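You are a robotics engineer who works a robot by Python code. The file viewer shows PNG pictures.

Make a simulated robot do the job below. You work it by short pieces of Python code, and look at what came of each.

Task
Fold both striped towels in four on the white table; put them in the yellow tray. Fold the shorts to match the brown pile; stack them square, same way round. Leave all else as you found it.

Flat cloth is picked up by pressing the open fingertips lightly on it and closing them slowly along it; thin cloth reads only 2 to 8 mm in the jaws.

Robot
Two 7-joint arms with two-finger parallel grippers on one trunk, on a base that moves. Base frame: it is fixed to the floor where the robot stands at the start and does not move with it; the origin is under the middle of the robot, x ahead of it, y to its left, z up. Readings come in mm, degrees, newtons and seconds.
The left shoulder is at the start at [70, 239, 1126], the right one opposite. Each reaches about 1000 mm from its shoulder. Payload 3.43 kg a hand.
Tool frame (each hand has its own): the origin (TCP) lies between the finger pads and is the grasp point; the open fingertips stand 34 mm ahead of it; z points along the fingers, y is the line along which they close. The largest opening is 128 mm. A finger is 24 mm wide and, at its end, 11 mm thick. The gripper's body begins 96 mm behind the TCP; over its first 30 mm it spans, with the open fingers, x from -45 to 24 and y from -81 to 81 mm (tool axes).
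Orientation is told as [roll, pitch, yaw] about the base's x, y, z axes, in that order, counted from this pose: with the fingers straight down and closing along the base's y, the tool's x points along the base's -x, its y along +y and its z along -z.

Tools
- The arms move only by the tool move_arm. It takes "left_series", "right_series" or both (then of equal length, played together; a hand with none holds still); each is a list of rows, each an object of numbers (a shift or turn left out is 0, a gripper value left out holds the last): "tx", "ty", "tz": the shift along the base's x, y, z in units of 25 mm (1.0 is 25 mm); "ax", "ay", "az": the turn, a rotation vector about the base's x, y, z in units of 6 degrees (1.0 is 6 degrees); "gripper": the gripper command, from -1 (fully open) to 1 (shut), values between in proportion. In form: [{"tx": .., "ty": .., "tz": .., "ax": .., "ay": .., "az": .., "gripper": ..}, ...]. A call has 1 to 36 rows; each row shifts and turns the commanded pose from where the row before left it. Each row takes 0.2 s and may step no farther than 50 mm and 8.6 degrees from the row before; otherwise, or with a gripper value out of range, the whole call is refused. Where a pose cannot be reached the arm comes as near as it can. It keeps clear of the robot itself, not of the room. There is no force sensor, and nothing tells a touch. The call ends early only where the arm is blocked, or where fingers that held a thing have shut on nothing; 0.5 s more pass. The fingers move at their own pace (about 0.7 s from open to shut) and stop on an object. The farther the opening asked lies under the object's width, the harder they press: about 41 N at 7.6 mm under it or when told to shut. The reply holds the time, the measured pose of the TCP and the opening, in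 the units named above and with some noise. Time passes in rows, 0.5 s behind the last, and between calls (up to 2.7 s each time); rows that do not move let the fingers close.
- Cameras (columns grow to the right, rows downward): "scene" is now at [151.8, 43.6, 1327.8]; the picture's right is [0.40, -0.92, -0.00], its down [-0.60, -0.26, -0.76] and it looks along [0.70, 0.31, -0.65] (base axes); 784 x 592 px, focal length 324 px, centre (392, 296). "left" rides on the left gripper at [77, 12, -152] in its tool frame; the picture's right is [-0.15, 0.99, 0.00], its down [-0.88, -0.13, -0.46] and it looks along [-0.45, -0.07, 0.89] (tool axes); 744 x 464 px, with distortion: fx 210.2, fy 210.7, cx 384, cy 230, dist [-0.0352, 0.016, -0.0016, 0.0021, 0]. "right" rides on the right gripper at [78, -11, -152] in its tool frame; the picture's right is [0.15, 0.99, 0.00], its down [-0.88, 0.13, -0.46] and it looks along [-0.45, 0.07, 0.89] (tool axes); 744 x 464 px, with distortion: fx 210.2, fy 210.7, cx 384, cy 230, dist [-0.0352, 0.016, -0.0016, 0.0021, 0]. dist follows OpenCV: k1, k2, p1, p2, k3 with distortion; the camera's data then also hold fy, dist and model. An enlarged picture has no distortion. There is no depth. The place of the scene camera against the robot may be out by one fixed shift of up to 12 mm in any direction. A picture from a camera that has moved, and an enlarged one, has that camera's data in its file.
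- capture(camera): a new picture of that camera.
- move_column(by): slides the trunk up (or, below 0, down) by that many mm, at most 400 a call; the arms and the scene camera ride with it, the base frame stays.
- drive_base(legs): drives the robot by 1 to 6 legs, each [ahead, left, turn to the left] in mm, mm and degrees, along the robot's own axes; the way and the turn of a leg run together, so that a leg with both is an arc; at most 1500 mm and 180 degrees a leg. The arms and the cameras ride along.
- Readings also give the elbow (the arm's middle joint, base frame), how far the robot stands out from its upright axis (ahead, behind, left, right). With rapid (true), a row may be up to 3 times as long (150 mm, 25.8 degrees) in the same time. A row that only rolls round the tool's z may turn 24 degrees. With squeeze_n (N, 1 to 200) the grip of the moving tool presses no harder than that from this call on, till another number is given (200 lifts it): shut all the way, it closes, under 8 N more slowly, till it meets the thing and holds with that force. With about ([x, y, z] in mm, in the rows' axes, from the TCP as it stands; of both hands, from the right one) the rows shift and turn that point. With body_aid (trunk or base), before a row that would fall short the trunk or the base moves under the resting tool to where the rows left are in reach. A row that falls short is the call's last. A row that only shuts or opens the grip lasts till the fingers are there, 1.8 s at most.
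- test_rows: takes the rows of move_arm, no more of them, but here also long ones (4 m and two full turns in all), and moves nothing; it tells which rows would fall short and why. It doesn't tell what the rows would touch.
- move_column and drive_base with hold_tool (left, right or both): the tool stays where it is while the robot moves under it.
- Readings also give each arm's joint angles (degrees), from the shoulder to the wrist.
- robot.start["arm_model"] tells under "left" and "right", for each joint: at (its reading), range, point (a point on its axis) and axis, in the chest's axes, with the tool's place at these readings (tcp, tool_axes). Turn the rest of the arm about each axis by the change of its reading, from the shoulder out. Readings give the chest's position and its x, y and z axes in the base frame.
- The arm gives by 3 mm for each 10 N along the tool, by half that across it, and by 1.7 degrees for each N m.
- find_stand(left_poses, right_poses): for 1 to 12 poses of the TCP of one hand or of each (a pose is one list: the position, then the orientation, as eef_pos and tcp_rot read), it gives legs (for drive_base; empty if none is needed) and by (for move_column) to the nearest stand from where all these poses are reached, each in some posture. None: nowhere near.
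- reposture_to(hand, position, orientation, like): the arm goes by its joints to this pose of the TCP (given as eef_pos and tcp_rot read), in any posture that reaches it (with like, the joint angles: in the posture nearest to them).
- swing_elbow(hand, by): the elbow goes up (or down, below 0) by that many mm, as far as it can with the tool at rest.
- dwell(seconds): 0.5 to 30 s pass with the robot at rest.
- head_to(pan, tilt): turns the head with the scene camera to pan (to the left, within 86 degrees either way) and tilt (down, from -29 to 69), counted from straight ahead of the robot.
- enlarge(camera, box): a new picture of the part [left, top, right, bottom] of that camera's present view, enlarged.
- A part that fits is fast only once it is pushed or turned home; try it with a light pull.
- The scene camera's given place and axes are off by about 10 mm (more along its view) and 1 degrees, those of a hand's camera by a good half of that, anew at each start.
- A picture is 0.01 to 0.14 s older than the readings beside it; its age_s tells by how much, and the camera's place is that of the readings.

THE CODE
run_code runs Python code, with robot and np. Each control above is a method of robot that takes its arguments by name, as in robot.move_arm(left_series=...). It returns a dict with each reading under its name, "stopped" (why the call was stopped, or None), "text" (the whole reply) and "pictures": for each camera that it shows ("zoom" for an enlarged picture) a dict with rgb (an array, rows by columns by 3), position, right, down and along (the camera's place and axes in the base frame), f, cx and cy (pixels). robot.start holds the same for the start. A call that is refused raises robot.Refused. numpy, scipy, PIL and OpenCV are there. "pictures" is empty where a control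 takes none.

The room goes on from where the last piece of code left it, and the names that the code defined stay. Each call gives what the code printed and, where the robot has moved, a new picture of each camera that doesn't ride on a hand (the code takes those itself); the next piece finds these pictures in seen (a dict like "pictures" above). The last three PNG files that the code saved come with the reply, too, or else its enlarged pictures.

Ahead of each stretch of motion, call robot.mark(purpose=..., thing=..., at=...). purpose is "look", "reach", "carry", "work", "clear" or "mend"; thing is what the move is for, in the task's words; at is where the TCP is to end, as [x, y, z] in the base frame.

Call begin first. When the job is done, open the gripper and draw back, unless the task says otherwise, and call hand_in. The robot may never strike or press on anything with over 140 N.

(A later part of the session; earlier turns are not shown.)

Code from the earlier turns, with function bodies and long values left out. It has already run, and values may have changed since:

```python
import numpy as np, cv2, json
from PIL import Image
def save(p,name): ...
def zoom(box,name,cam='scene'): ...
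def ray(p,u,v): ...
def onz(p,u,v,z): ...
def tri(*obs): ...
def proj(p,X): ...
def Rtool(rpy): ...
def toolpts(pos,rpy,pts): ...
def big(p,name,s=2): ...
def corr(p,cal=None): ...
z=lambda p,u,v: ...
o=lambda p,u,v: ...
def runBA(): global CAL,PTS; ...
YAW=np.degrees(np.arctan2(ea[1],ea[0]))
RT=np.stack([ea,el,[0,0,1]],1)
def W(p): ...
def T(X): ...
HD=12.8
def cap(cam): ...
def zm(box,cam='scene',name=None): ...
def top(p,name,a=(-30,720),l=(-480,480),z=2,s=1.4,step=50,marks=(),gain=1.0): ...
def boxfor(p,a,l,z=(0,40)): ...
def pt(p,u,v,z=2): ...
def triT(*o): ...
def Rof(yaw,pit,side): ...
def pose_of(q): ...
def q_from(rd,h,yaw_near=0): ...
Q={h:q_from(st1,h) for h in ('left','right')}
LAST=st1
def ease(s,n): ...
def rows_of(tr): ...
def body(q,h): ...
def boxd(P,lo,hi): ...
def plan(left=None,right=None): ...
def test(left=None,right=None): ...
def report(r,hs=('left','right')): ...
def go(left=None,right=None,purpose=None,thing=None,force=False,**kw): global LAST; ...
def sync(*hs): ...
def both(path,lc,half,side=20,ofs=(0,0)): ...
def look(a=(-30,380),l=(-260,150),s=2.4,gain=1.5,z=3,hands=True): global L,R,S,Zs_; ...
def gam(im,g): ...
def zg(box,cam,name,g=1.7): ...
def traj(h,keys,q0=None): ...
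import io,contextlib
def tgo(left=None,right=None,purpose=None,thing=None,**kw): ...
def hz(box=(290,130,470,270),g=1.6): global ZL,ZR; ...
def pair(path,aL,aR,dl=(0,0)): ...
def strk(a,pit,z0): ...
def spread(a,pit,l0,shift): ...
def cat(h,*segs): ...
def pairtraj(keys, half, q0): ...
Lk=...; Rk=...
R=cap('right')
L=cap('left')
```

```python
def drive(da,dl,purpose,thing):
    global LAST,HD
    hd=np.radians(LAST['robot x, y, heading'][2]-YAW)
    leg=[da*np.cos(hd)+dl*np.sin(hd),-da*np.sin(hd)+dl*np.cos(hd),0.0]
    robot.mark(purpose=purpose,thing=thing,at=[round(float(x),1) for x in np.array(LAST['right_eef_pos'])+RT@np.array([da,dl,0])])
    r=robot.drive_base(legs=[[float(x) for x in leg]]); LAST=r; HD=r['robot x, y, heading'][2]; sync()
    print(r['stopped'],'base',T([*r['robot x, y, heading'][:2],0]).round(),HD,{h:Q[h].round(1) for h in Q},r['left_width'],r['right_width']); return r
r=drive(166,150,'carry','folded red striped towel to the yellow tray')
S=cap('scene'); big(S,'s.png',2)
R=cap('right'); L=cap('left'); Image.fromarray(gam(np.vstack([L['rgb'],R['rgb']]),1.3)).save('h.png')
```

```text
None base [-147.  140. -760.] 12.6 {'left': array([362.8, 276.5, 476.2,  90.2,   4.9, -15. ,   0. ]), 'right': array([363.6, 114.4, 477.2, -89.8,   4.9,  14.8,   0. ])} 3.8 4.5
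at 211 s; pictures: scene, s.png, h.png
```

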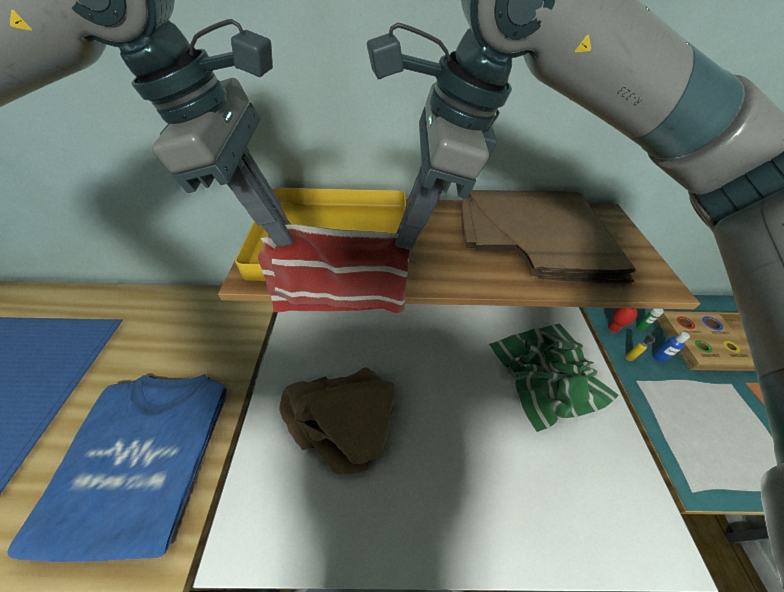

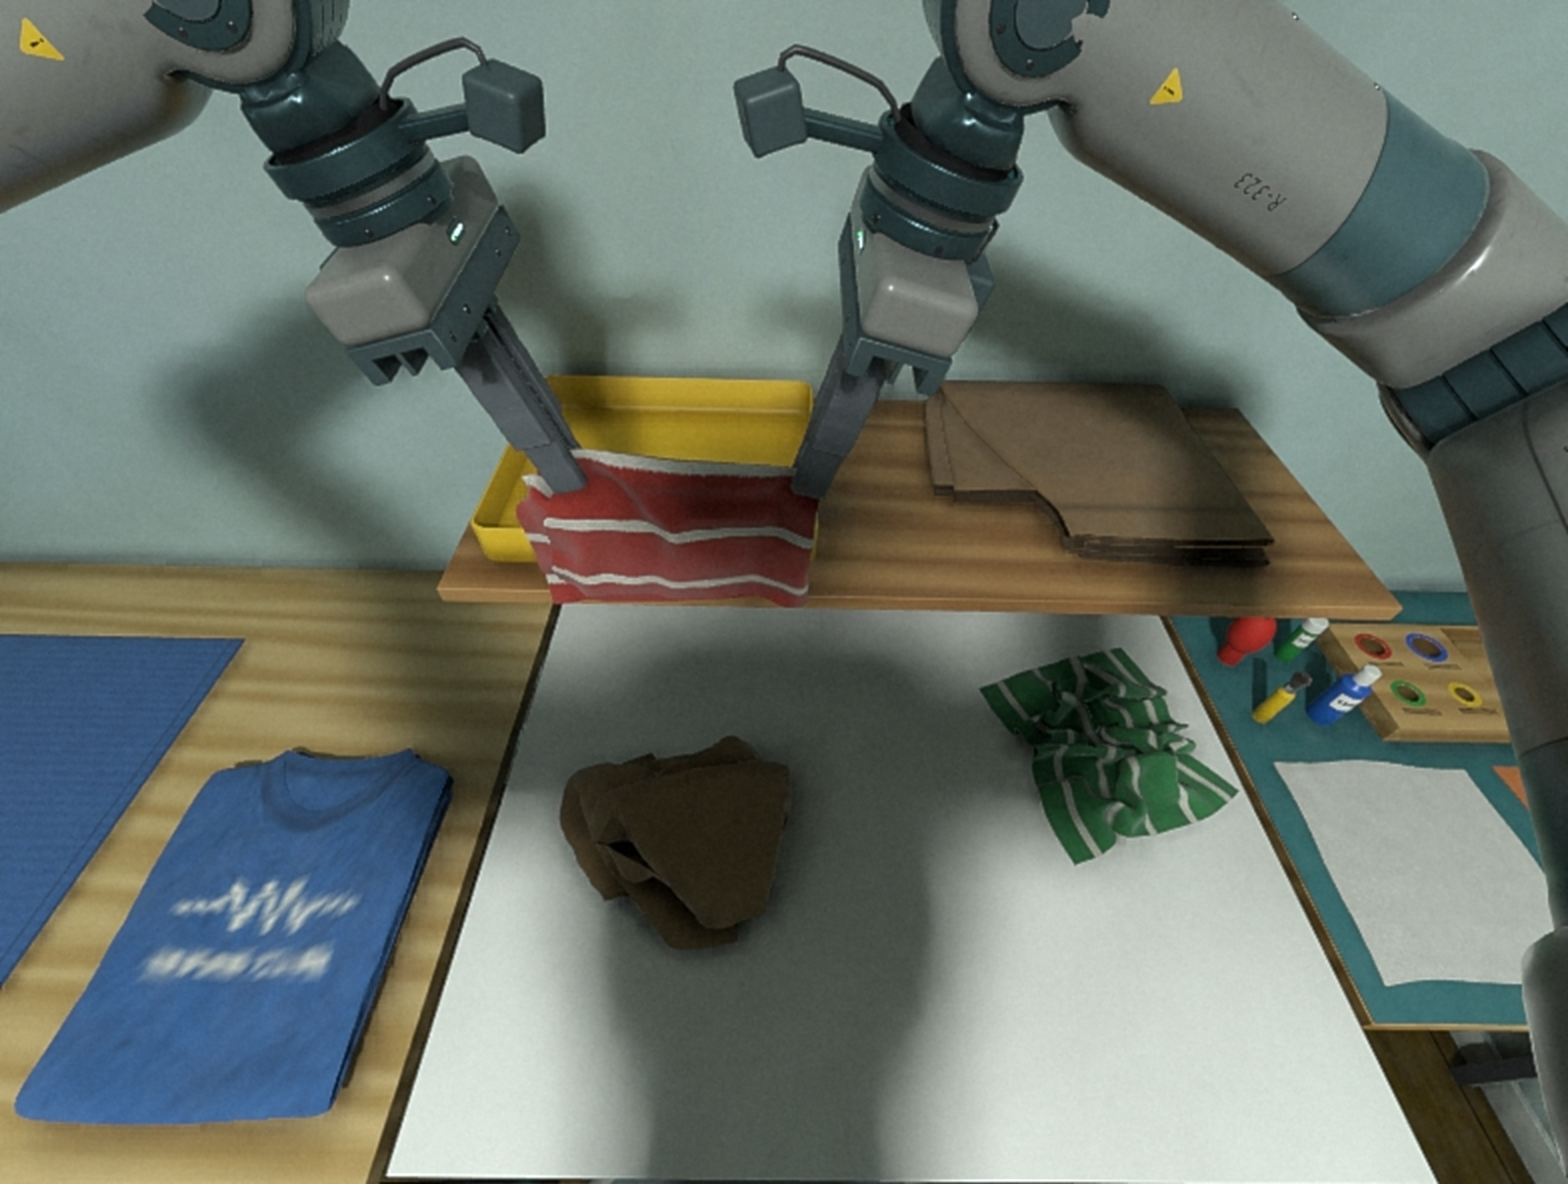

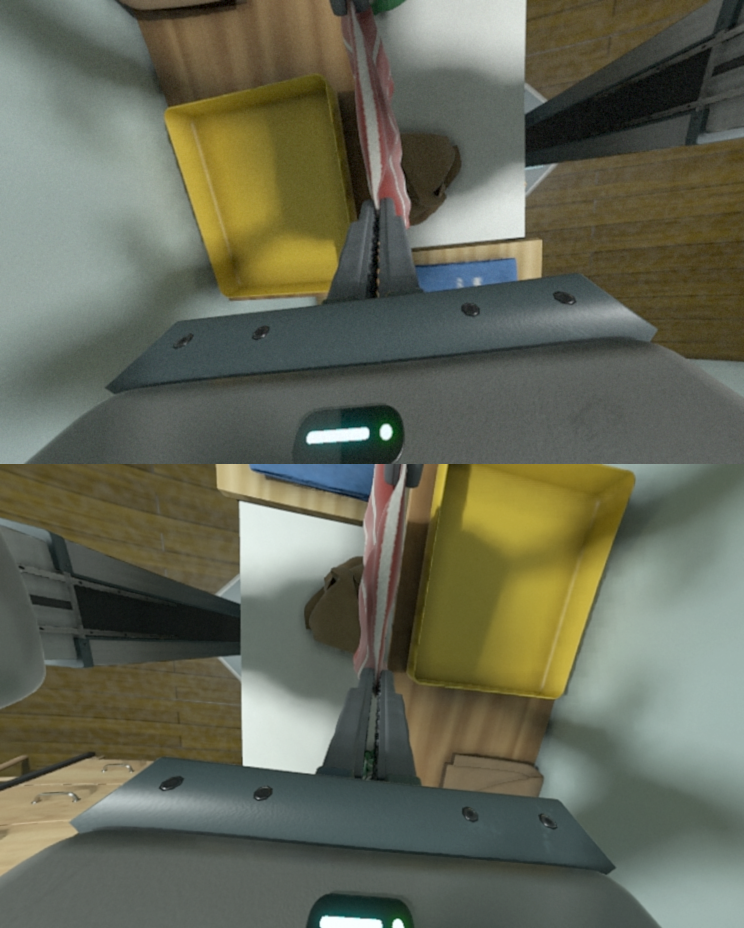

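```python
print('near right rim',triT((L,322,75),(R,408,683-464)),'far right rim',triT((L,165,109),(R,563,699-464)),'far left',triT((L,229,299),(R,635,472-464)))
for n,p_,u,v in (('NR',R,408,219),('FR',R,563,235),('FL',R,635,8),('NRl',L,322,75),('FRl',L,165,109),('FLl',L,229,299)): print(n,pt(p_,u,v,371))
print('table far edge',pt(S,278,306,0),'side table far edge at wall',pt(S,100,282,0),pt(S,720,296,0))
print('towel',triT((S,273,310),(L,409,226)))
path=[(4,410,222,478,-90,15,3),(8,465,230,462,-90,15,0),(12,520,230,420,-90,15,-3),(16,565,230,372,-90,15,-7),(19,592,230,343,-90,15,-9)]
Lk,Rk=pairtraj(path,81,(0,363,195.5,477,-90,15,5))
tr,ser,ok=plan(Lk,Rk); print(robot.test_rows(**ser)['text']); print(max(body(q,'left')[:,0].max() for q in Lk))
```

```text
near right rim (array([427.2,  99.5, 362.2]), [5.2, 5.2]) far right rim (array([673.4, 103.5, 377. ]), [3.2, 3.2]) far left (array([686.3, 418.1, 359.1]), [2.5, 2.5])
NR [419.7 100.  371. ]
FR [685.3 102.5 371. ]
FL [676.6 409.2 371. ]
NRl [429.6 104.4 371. ]
FRl [675.5 101.6 371. ]
FLl [668.9 410.7 371. ]
table far edge [637.5 468.5   0. ] side table far edge at wall [ 722.9 1054.8    0. ] [ 715.4 -945.9    0. ]
towel (array([340.3, 320.7, 348.1]), [1.4, 1.4])
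left rows 19 max step 19 mm 1.1 deg; shelf gap 12; lowest 338.2
right rows 19 max step 19 mm 1.1 deg; shelf gap 12; lowest 338.2
hand gap 35
every row is in reach
707.2246175001807
at 212 s; pictures: scene
```

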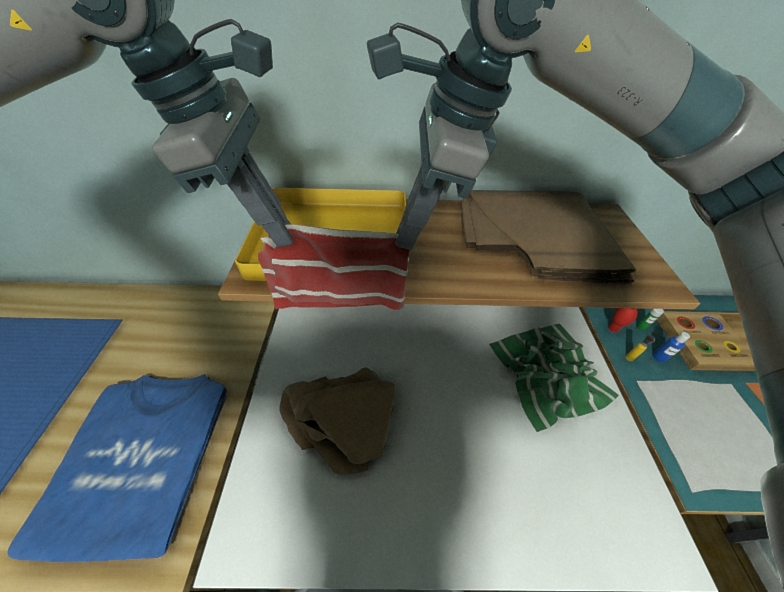

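```python
path=[(4,405,228,466,-90,15,3),(8,465,236,458,-90,15,0),(12,520,236,420,-90,15,-2),(16,566,236,373,-90,15,-5),(19,592,236,345,-90,15,-7)]
Lk,Rk=pairtraj(path,81,(0,363,195.5,477,-90,15,5))
r=tgo(Lk,Rk,'carry','folded red striped towel into the yellow tray')
Z1=zg([225,170,425,300],'scene','z0.png',1.2); top(Z1,'z1.png',a=(400,700),l=(80,430),z=333,s=2.8,gain=1.3)
R=cap('right'); L=cap('left'); Image.fromarray(gam(np.vstack([L['rgb'],R['rgb']]),1.3)).save('h.png')
```

```text
left rows 19 max step 18 mm 0.8 deg; shelf gap 15; lowest 340.6
right rows 19 max step 18 mm 0.8 deg; shelf gap 15; lowest 340.6
hand gap 35
t 216.6
left cmd [592. 317. 345.  90.  -7. -15.   0.] 
   err [-1.9 -1.5  0.3  0.1 -0.   0.2] w 3.8 j [87.9, 26.1, -76.9, 60.7, -81.7, 96.7, -53.9] elbow [321. 541. 558.]
right cmd [592. 155. 345. -90.  -7.  15.   0.] 
   err [-1.5 -1.3  0.5 -0.1  0.3 -0. ] w 4.5 j [86.4, 7.1, -71.7, 52.2, -88.6, 95.8, -44.4] elbow [ 351. -120.  548.]
at 217 s; pictures: scene, z0.png, z1.png, h.png
```

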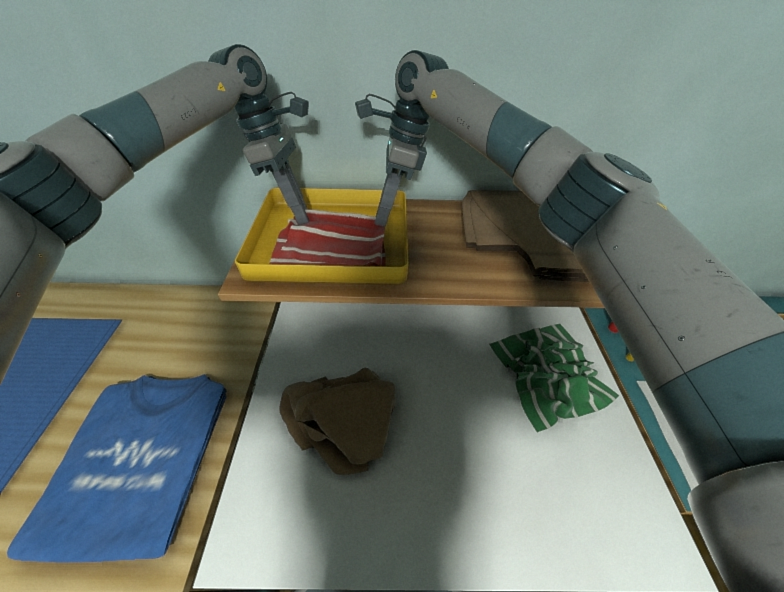

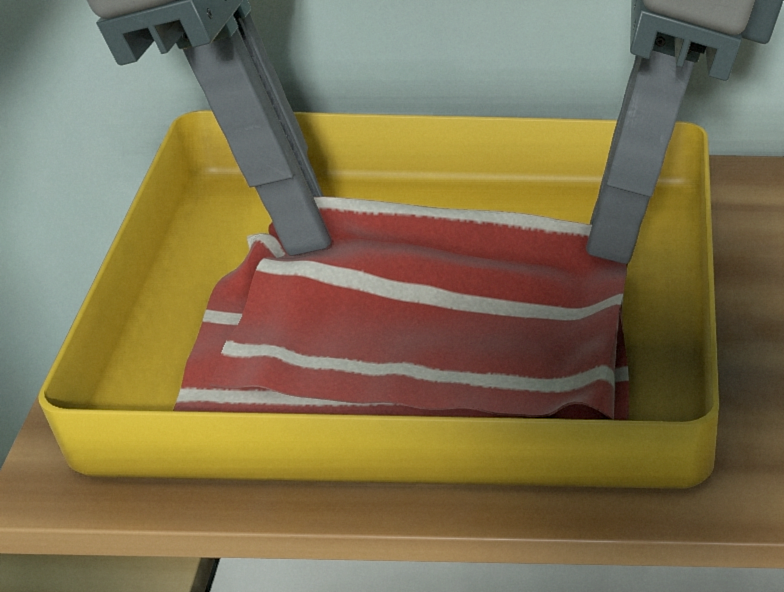

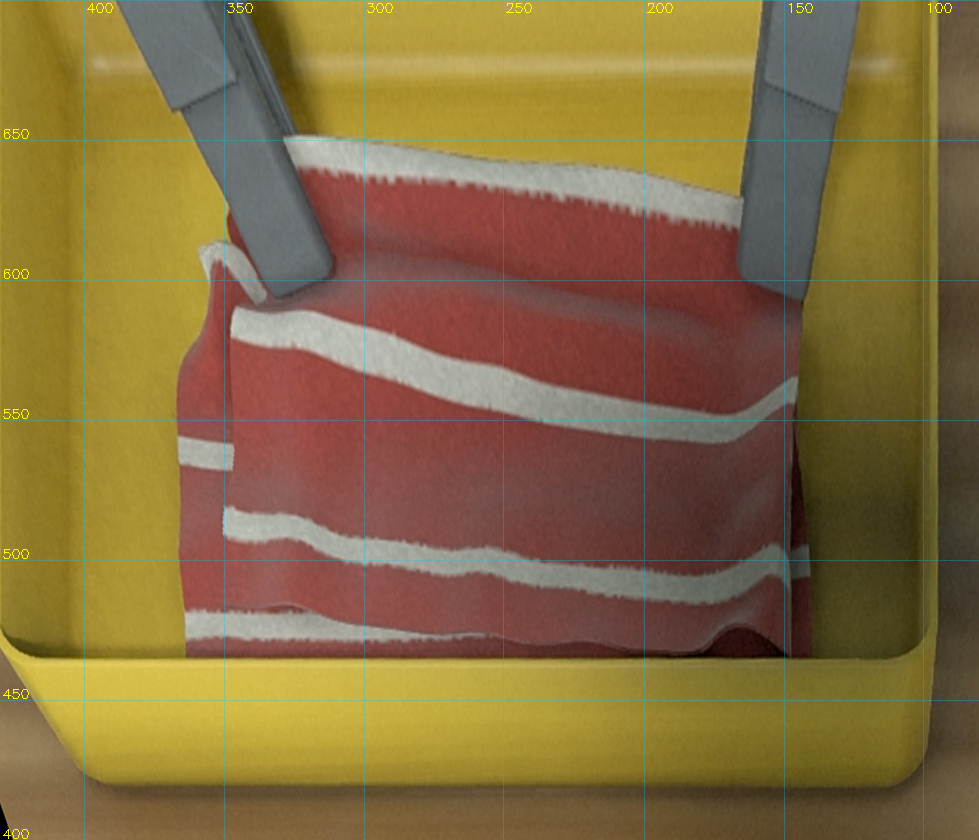

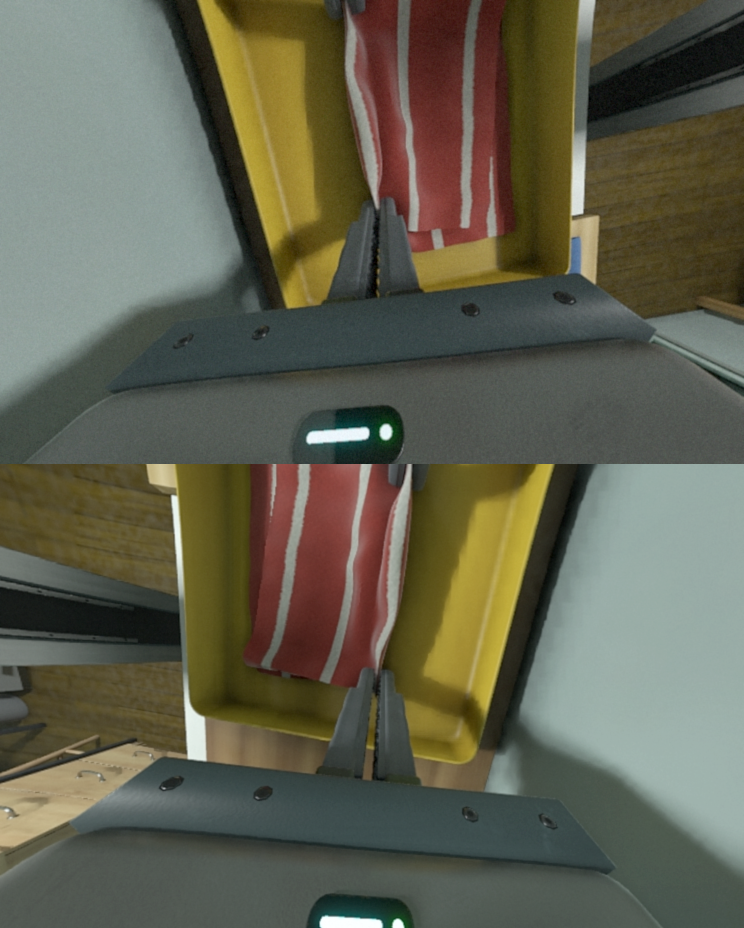

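```python
Z2=zg([360,140,540,275],'left','z0.png',1.4); top(Z2,'z1.png',a=(430,630),l=(250,400),z=333,s=4.5,step=10,gain=1.4)
Z3=zg([262,205,322,265],'scene','z2.png',1.3)
```

```text
at 217 s; pictures: z0.png, z1.png, z2.png
```

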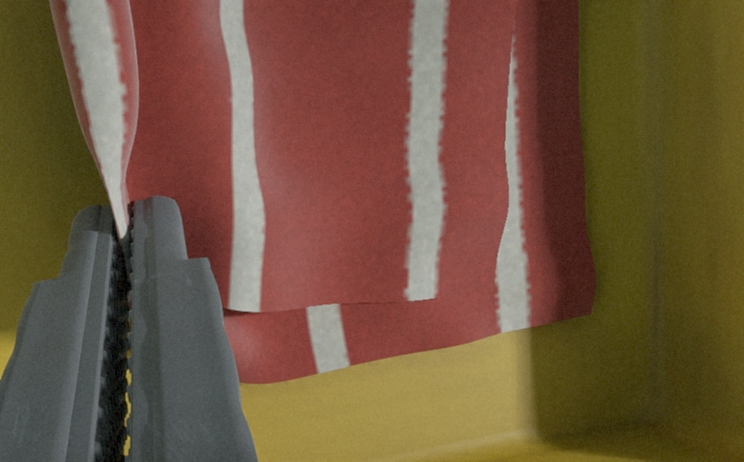

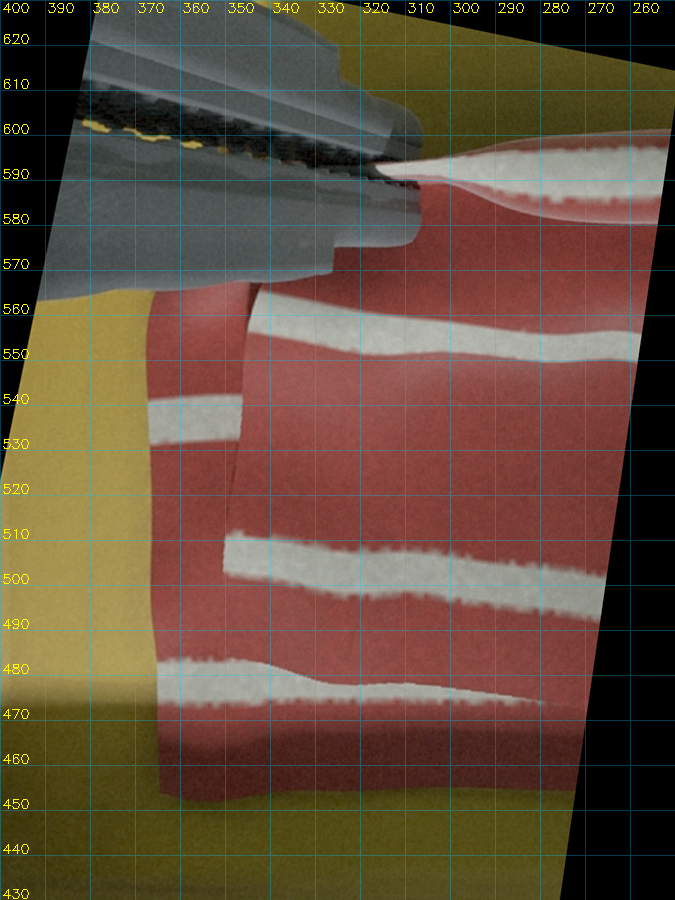

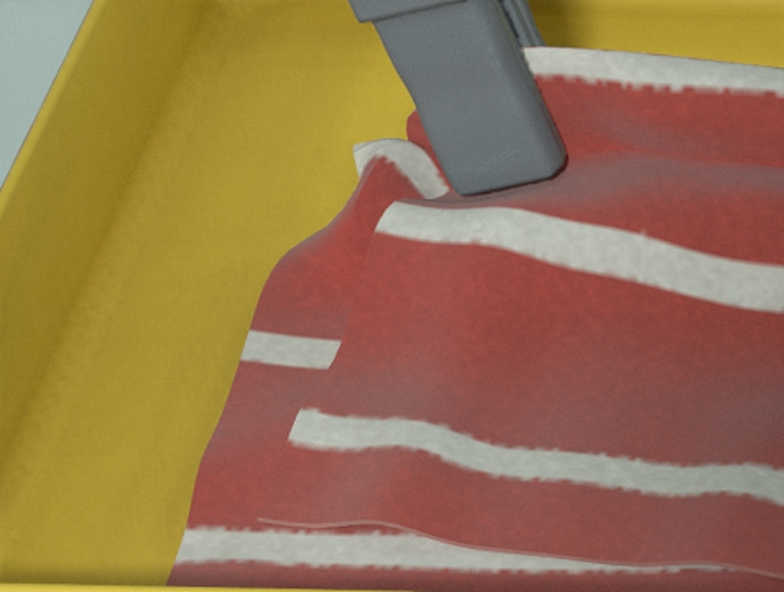

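```python
Lk=[(3,dict(w=26,z=347)),(8,dict(p=[592,352,347],side=-6)),(11,dict(p=[591,351,336]))]
r=tgo(Lk,None,'mend','red striped towel, outer layer')
Z2=zg([320,140,480,270],'left','z0.png',1.4); Z3=zg([262,200,322,260],'scene','z2.png',1.3)
```

```text
left rows 11 max step 10 mm 1.4 deg; shelf gap 6; lowest 331.8
hand gap 25
 every row is in reach
Traceback (most recent call last):
  File "code79", line 3, in <module>
    r=tgo(Lk,None,'mend','red striped towel, outer layer')
  File "code36", line 26, in tgo
    if 'every row is in reach' not in t_ or not ok: print(buf.getvalue(),t_); raise Exception('not run')
                                                                              ^^^^^^^^^^^^^^^^^^^^^^^^^^
Exception: not run
at 217 s; pictures: scene
```

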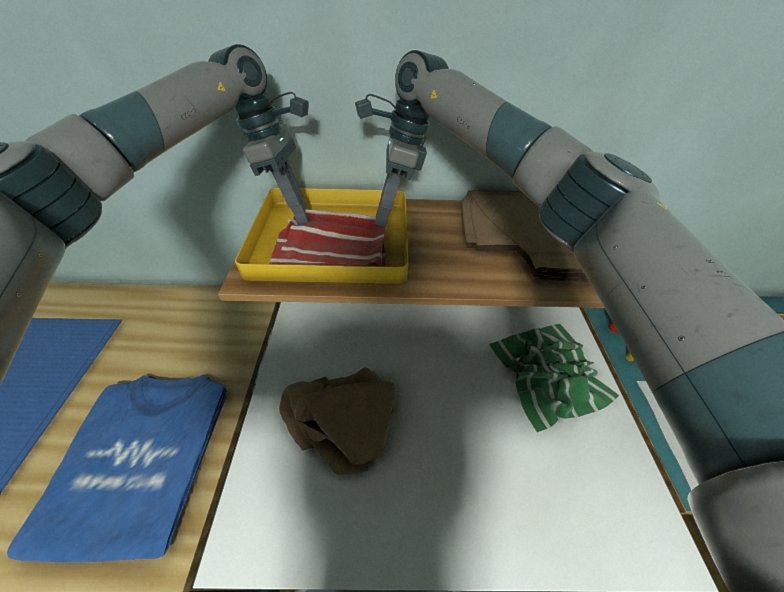

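```python
def tgo(left=None,right=None,purpose=None,thing=None,onshelf=False,**kw):
    buf=io.StringIO()
    with contextlib.redirect_stdout(buf): tr,ser,ok=plan(left,right)
    if onshelf:
        ok=all(rows_of(t)[1][0]<=50 and rows_of(t)[1][1]<=8.6 and max(body(q,h)[:,0].max() for q in t)<=onshelf for h,t in tr.items())
    t_=robot.test_rows(**{k:v[:36] for k,v in ser.items()})['text']
    if 'every row is in reach' not in t_ or not ok: print(buf.getvalue(),t_); raise Exception('not run')
    return go(left,right,purpose,thing,force=True,**kw)
Lk=[(3,dict(w=26,z=347)),(8,dict(p=[593,353,347],side=-6,pit=-2)),(11,dict(p=[593,352,336]))]
r=tgo(Lk,None,'mend','red striped towel, outer layer',onshelf=712)
Z2=zg([320,140,480,270],'left','z0.png',1.4); Z3=zg([262,200,322,260],'scene','z2.png',1.3)
```

```text
left rows 11 max step 10 mm 1.6 deg; shelf gap 8; lowest 333.9
hand gap 26
t 219.3
left cmd [593. 352. 336.  90.  -2.  -6.  26.] 
   err [-0.8 -1.3  0.6  0.1  0.1  0.2] w 25.9 j [89.2, 28.9, -80.6, 67.9, -88.6, 95.7, -50.7] elbow [313. 560. 564.]
at 219 s; pictures: scene, z0.png, z2.png
```

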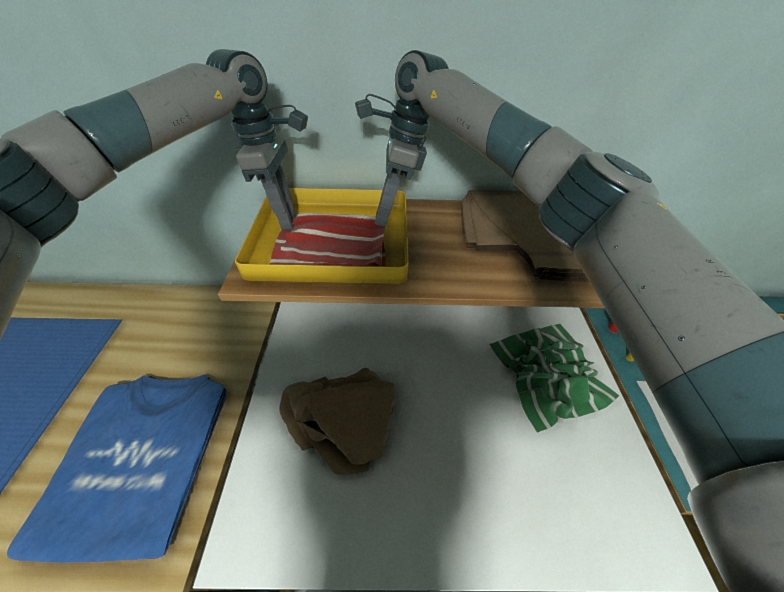

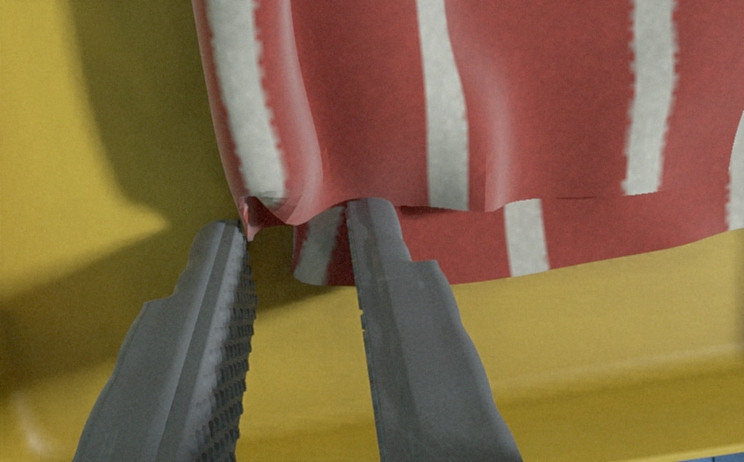

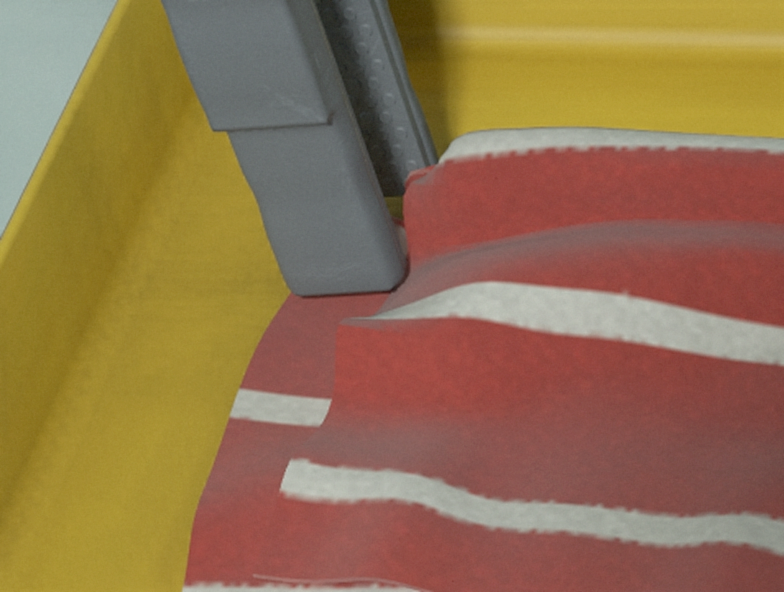

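```python
Lk=cat('left',[(2,dict(z=344,w=32)),(5,dict(p=[588,356,341],side=0,pit=-2,w=38)),(7,dict(z=333)),(8,dict(z=329))],[(1,dict()),(7,dict(d=[-10,0,0],w=14)),(8,dict(d=[-4,0,0],w=0)),(10,dict())])
r=tgo(Lk,None,'mend','red striped towel, outer layer',onshelf=712)
Z2=zg([320,140,480,270],'left','z0.png',1.4); Z3=zg([262,200,322,260],'scene','z2.png',1.3)
```

```text
left rows 18 max step 6 mm 1.8 deg; shelf gap 2; lowest 328.0
hand gap 32
t 223.1
left cmd [574. 356. 329.  90.  -2.   0.   0.] 
   err [-0.  -1.4  3.5  0.1  0.4 -0.1] w 7.3 j [90.7, 29.4, -84.3, 73.5, -90.2, 96.9, -45.9] elbow [311. 563. 572.]
at 223 s; pictures: scene, z0.png, z2.png
```

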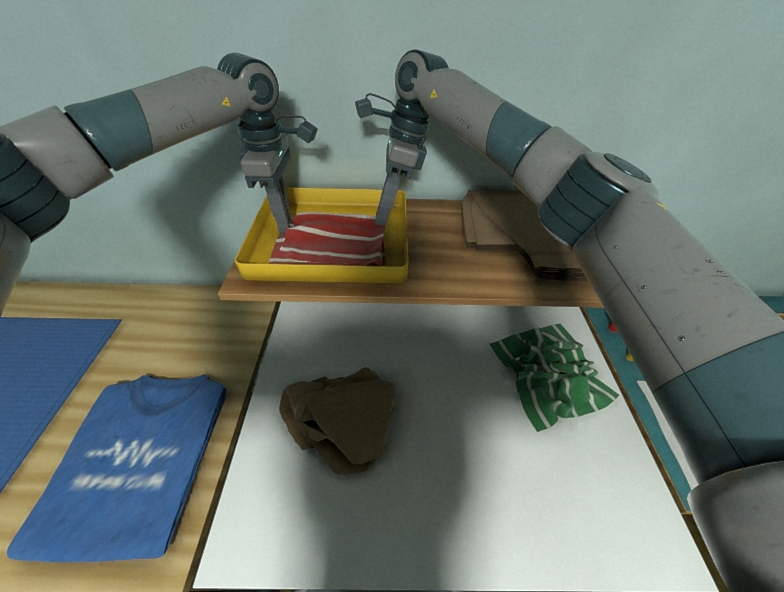

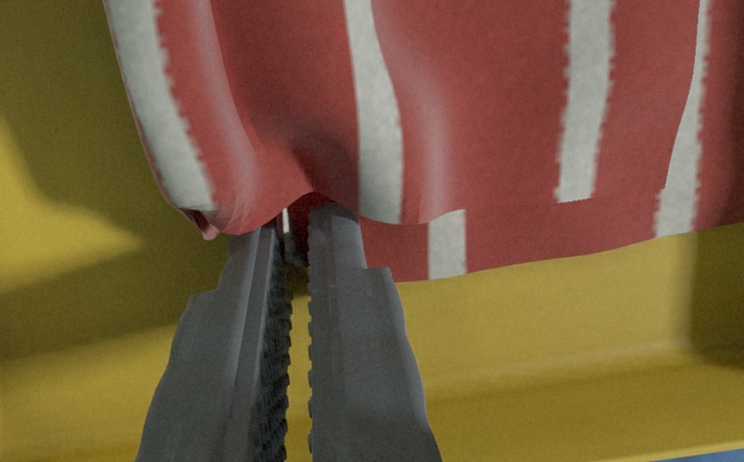

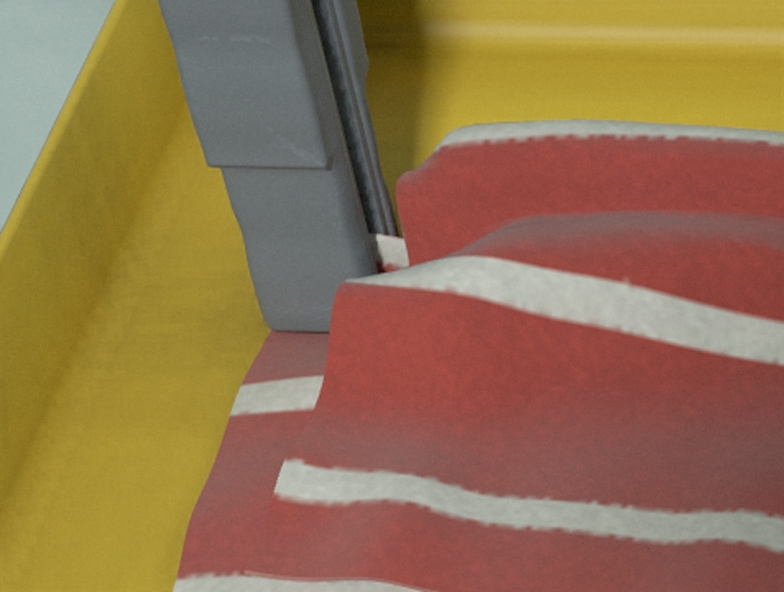

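```python
r=tgo([(4,dict(p=[570,356,358],side=-4))],[(4,dict(p=[580,155,362]))],'mend','red striped towel, outer layer',onshelf=712)
Z2=zg([320,140,480,270],'left','z0.png',1.4); Z3=zg([252,190,332,270],'scene','z2.png',1.3)
```

```text
left rows 4 max step 10 mm 1.4 deg; shelf gap 3; lowest 328.6
right rows 4 max step 7 mm 0.0 deg; shelf gap 15; lowest 340.6
hand gap 32
t 224.6
left cmd [570. 356. 358.  90.  -2.  -4.   0.] 
   err [-1.3 -1.  -0.3 -0.   0.   0.2] w 2.4 j [91.7, 31.1, -82.0, 74.1, -87.1, 97.7, -46.5] elbow [306. 575. 580.]
right cmd [580. 155. 362. -90.  -7.  15.   0.] 
   err [-1.2 -1.   0.4 -0.2  0.3 -0. ] w 4.5 j [87.1, 8.4, -70.9, 56.3, -87.9, 97.1, -41.2] elbow [ 350. -131.  552.]
at 225 s; pictures: scene, z0.png, z2.png
```

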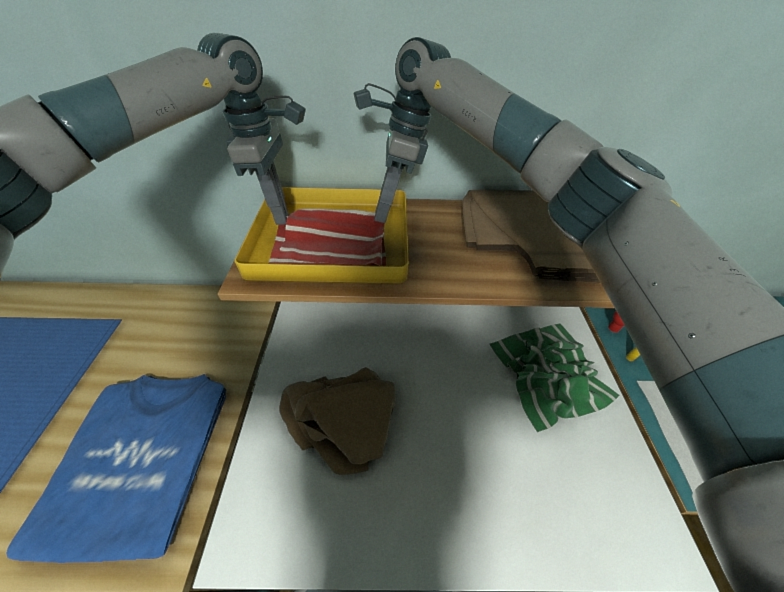

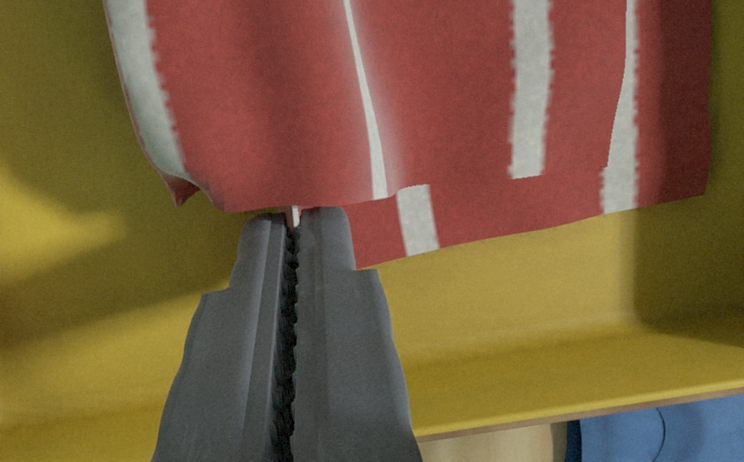

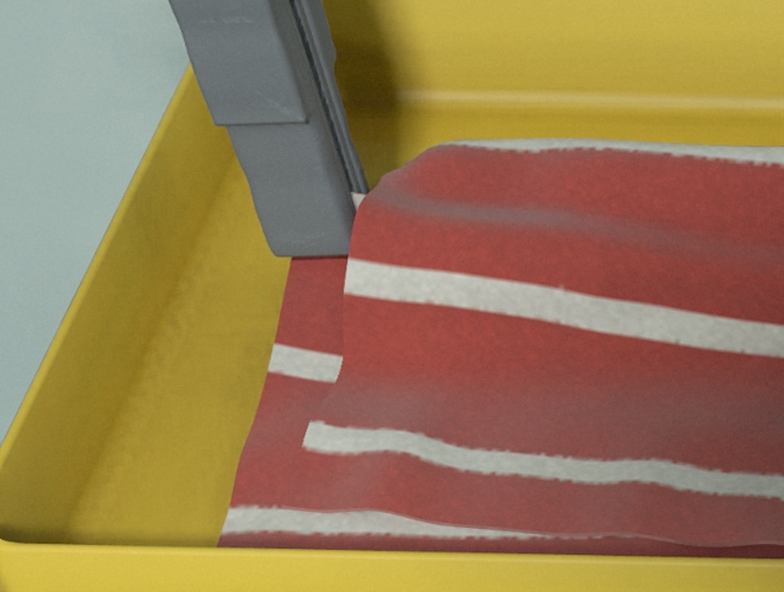

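```python
Lk=cat('left',[(3,dict(p=[579,356,335],side=0)),(6,dict(d=[6,0,6],w=30)),(9,dict(p=[570,358,372],w=40)),(13,dict(p=[548,355,362],yaw=112,pit=-3,w=43)),(16,dict(z=336)),(17,dict(z=330))])
Rk=cat('right',[(3,dict(p=[592,155,343]))])
r=tgo(Lk,Rk,'mend','red striped towel, outer layer',onshelf=712)
Z2=zg([300,140,480,270],'left','z0.png',1.4); top(Z2,'z1.png',a=(440,640),l=(260,400),z=334,s=4.5,step=10,gain=1.4,marks=[(573,364),(523,344)])
```

```text
left rows 17 max step 15 mm 2.4 deg; shelf gap 2; lowest 328.2
right rows 17 max step 7 mm 0.0 deg; shelf gap 13; lowest 338.6
hand gap 23
t 229.2
left cmd [548. 355. 330. 112.  -3.   0.  43.] 
   err [-0.9 -1.3  2.4 -0.1  0.2  0.3] w 42.7 j [90.4, 31.4, -83.9, 79.1, -89.1, 98.2, -20.2] elbow [304. 577. 570.]
right cmd [592. 155. 343. -90.  -7.  15.   0.] 
   err [-0.2  0.   0.5 -0.1  0.3 -0. ] w 4.5 j [86.4, 6.6, -71.6, 51.2, -88.8, 95.8, -44.9] elbow [ 352. -117.  546.]
at 229 s; pictures: scene, z0.png, z1.png
```

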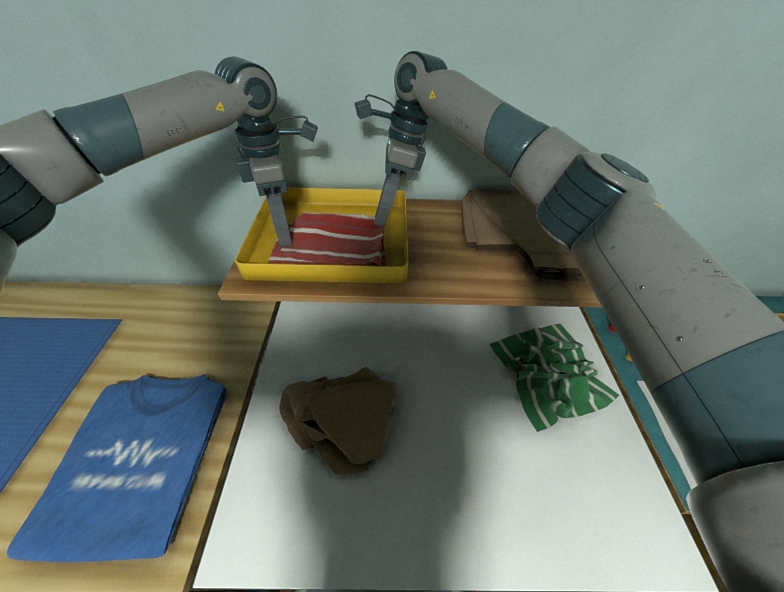

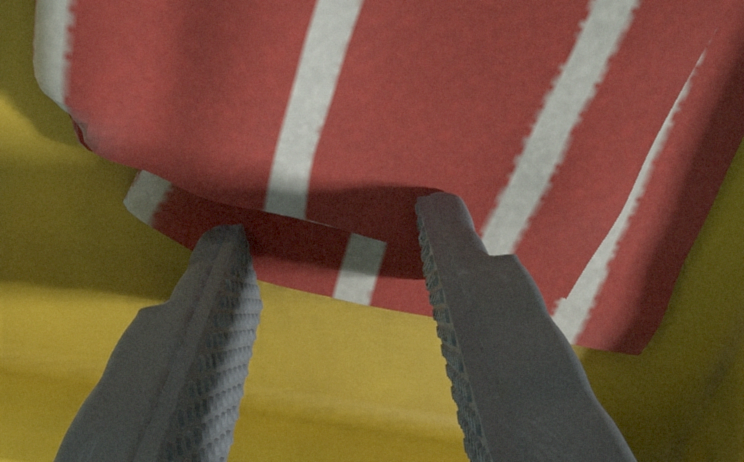

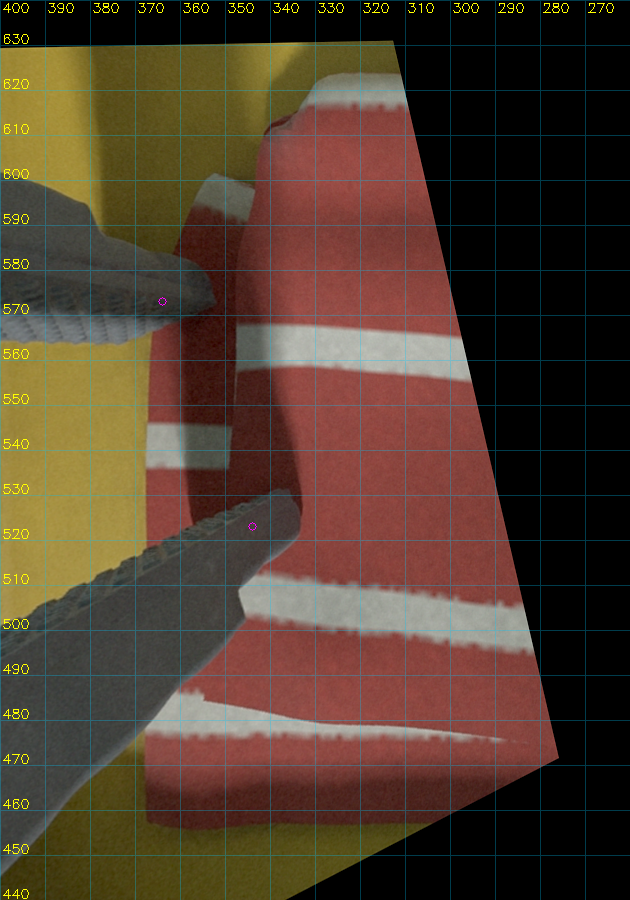

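```python
Lk=cat('left',[(7,dict(p=[536.5,356.5,330],yaw=103,pit=-2.2,w=66))],[(1,dict()),(4,dict(p=[545,357,352])),(9,dict(p=[585,358,352],yaw=90,pit=-2,w=40))])
r=tgo(Lk,None,'mend','red striped towel, outer layer',onshelf=712)
Z2=zg([300,140,520,270],'left','z0.png',1.4); top(Z2,'z1.png',a=(440,640),l=(260,400),z=334,s=4.5,step=10,gain=1.4)
Z3=zg([225,170,425,300],'scene','z2.png',1.2)
```

```text
left rows 16 max step 11 mm 2.9 deg; shelf gap 2; lowest 328.1
hand gap 25
t 233.1
left cmd [585. 358. 352.  90.  -2.   0.  40.] 
   err [-1.6 -0.8 -0.4  0.1 -0.1 -0. ] w 40.2 j [92.0, 28.0, -83.4, 69.7, -89.7, 99.1, -48.1] elbow [315. 553. 582.]
at 233 s; pictures: scene, z0.png, z1.png, z2.png
```

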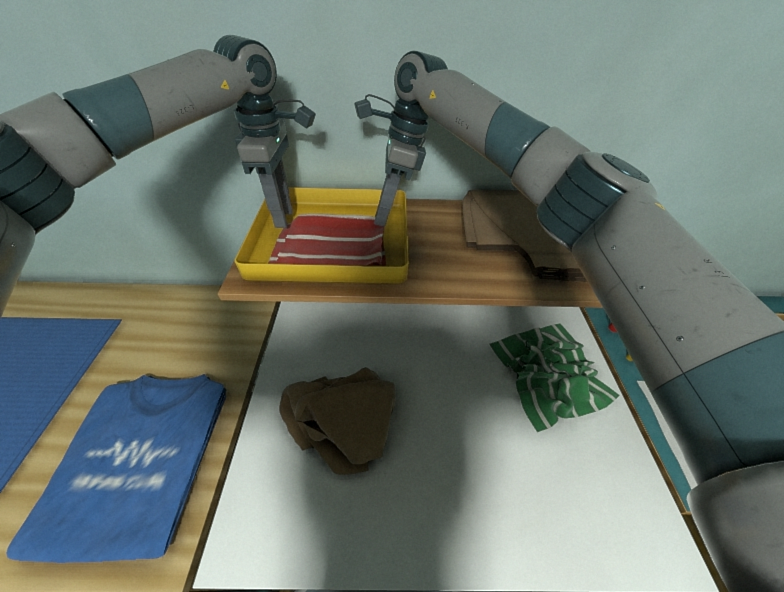

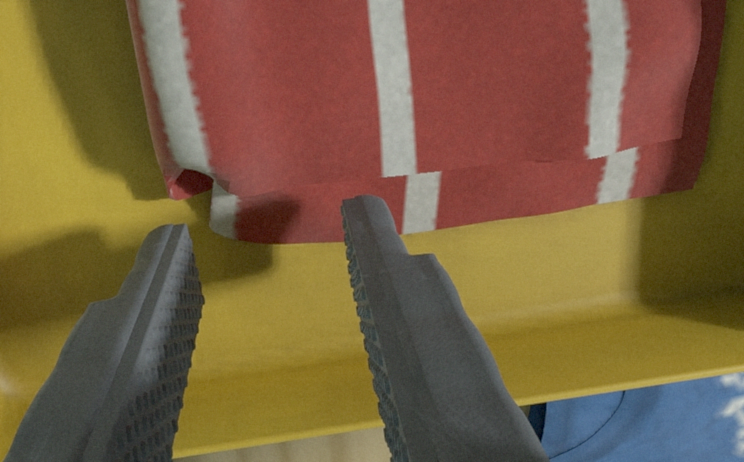

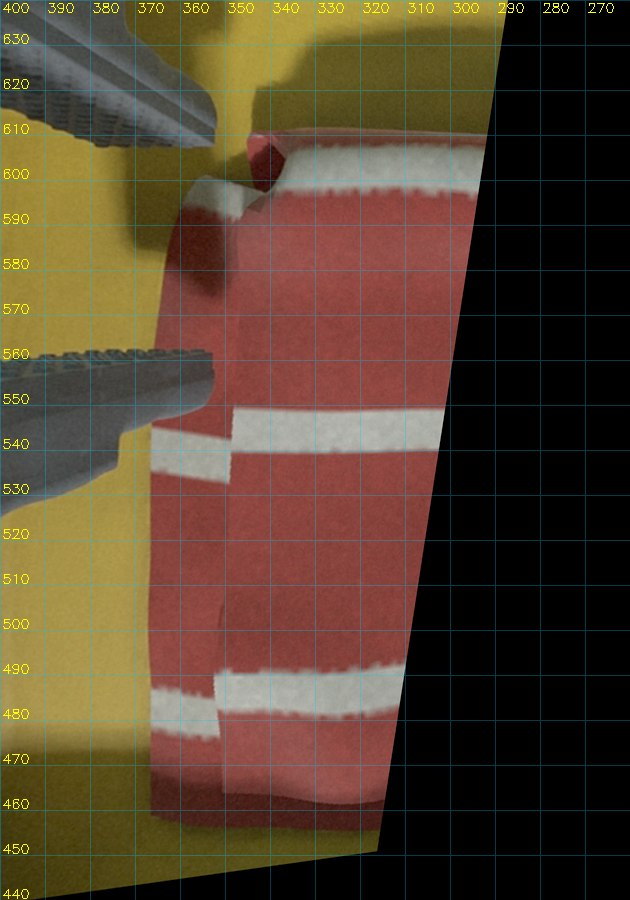

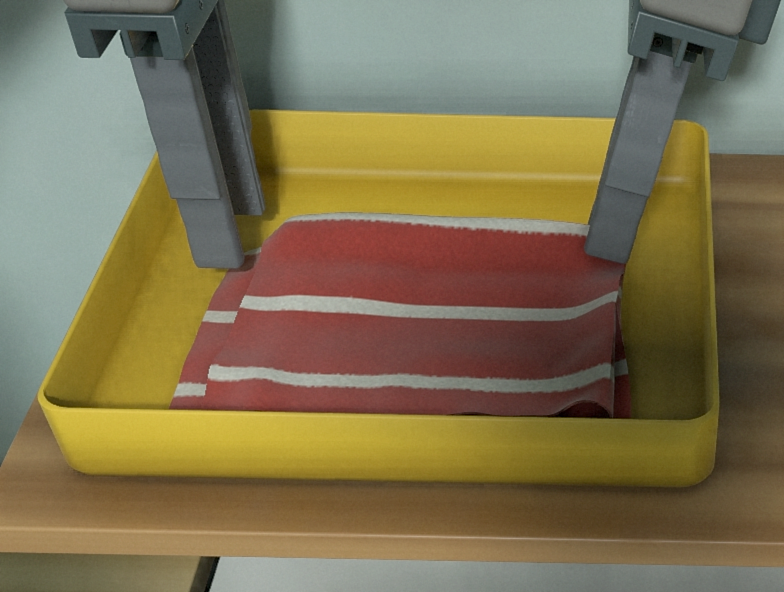

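```python
Lk=cat('left',[(2,dict(p=[590,360.5,338],w=38)),(3,dict(z=332)),(4,dict(z=329))],[(1,dict()),(7,dict(d=[-10,0,0],w=14)),(8,dict(d=[-4,0,0],w=0)),(10,dict())],[(4,dict(p=[566,359,358],side=-4))])
Rk=cat('right',[(14,dict())],[(4,dict(p=[580,156,362]))])
r=tgo(Lk,Rk,'mend','red striped towel, lowest leaf',onshelf=712)
Z2=zg([320,140,480,270],'left','z0.png',1.4); Z3=zg([252,190,332,270],'scene','z2.png',1.3)
```

```text
left rows 18 max step 11 mm 1.4 deg; shelf gap 2; lowest 328.0
right rows 18 max step 8 mm 0.0 deg; shelf gap 13; lowest 338.6
hand gap 37
t 237.4
left cmd [566. 359. 358.  90.  -2.  -4.   0.] 
   err [-1.1 -1.8 -0.6  0.1  0.2  0.1] w 8.0 j [91.3, 31.9, -81.2, 75.5, -87.5, 97.8, -45.7] elbow [303. 580. 576.]
right cmd [580. 156. 362. -90.  -7.  15.   0.] 
   err [ 0.3 -0.4 -0.3 -0.2  0.3 -0. ] w 4.5 j [87.2, 8.1, -71.1, 55.7, -87.9, 96.9, -41.6] elbow [ 351. -128.  554.]
at 237 s; pictures: scene, z0.png, z2.png
```

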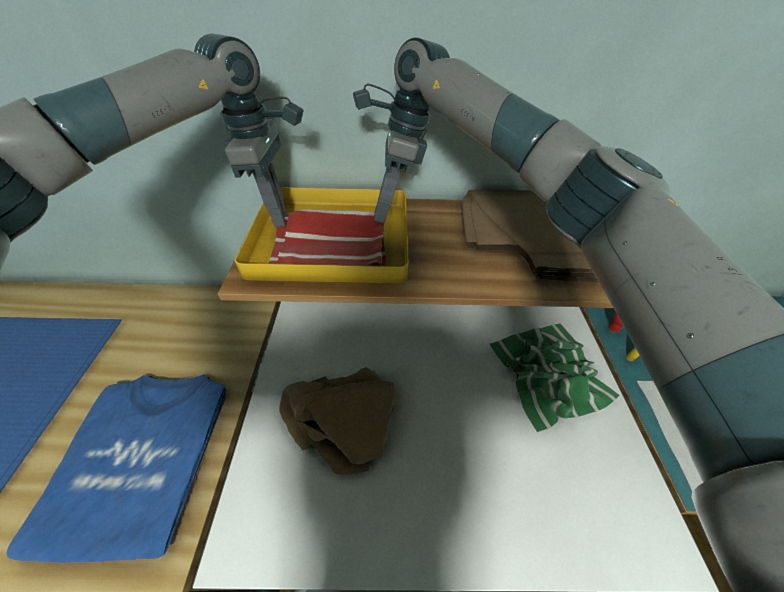

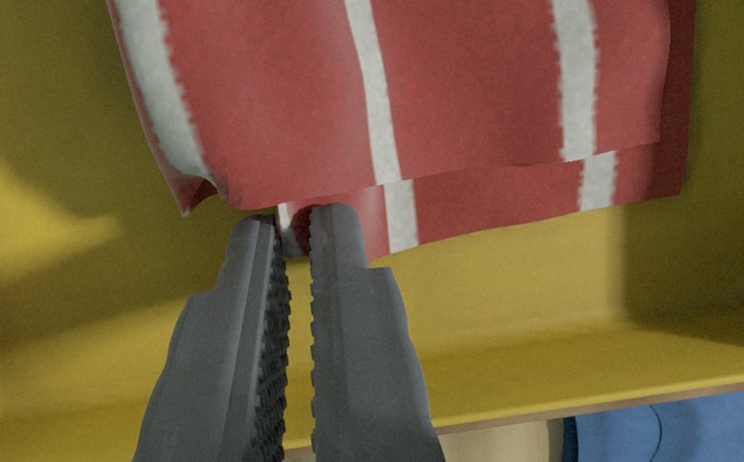

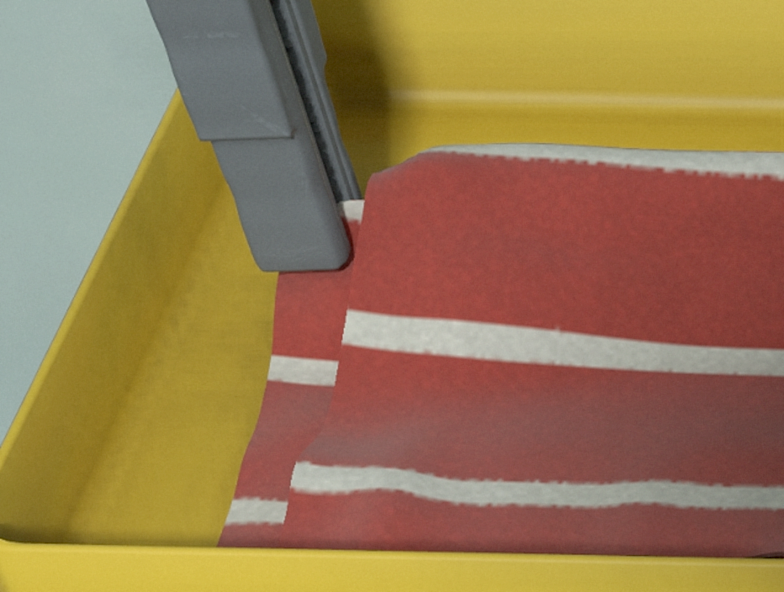

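```python
Lk=[(4,dict(p=[535,358,400])),(7,dict(p=[512,358,432])),(10,dict(p=[545,358,428])),(14,dict(p=[582,358,384])),(18,dict(p=[604,358,340],pit=2))]
Rk=[(4,dict(p=[548,156,404])),(7,dict(p=[522,156,436])),(10,dict(p=[552,156,432])),(14,dict(p=[590,156,388])),(18,dict(p=[612,156,343],pit=2))]
r=tgo(Lk,Rk,'mend','red striped towel, lowest leaf',onshelf=712)
Z2=zg([320,120,540,280],'left','z0.png',1.4); Z3=zg([225,170,425,300],'scene','z2.png',1.2); Z4=zg([220,100,440,260],'right','z1.png',1.4)
```

```text
left rows 18 max step 16 mm 0.2 deg; shelf gap 13; lowest 338.8
right rows 18 max step 17 mm 0.5 deg; shelf gap 14; lowest 339.5
hand gap 45
t 241.6
left cmd [604. 358. 340.  90.   2.  -4.   0.] 
   err [-1.3 -1.6  0.4 -0.1 -0.  -0.2] w 8.0 j [90.2, 29.8, -82.1, 70.2, -90.9, 93.1, -49.7] elbow [310. 566. 572.]
right cmd [612. 156. 343. -90.   2.  15.   0.] 
   err [ 0.1 -0.4  0.2  0.1 -0.1  0. ] w 4.5 j [86.0, 9.6, -72.8, 59.1, -93.7, 89.3, -41.6] elbow [ 350. -139.  544.]
at 242 s; pictures: scene, z0.png, z2.png, z1.png
```

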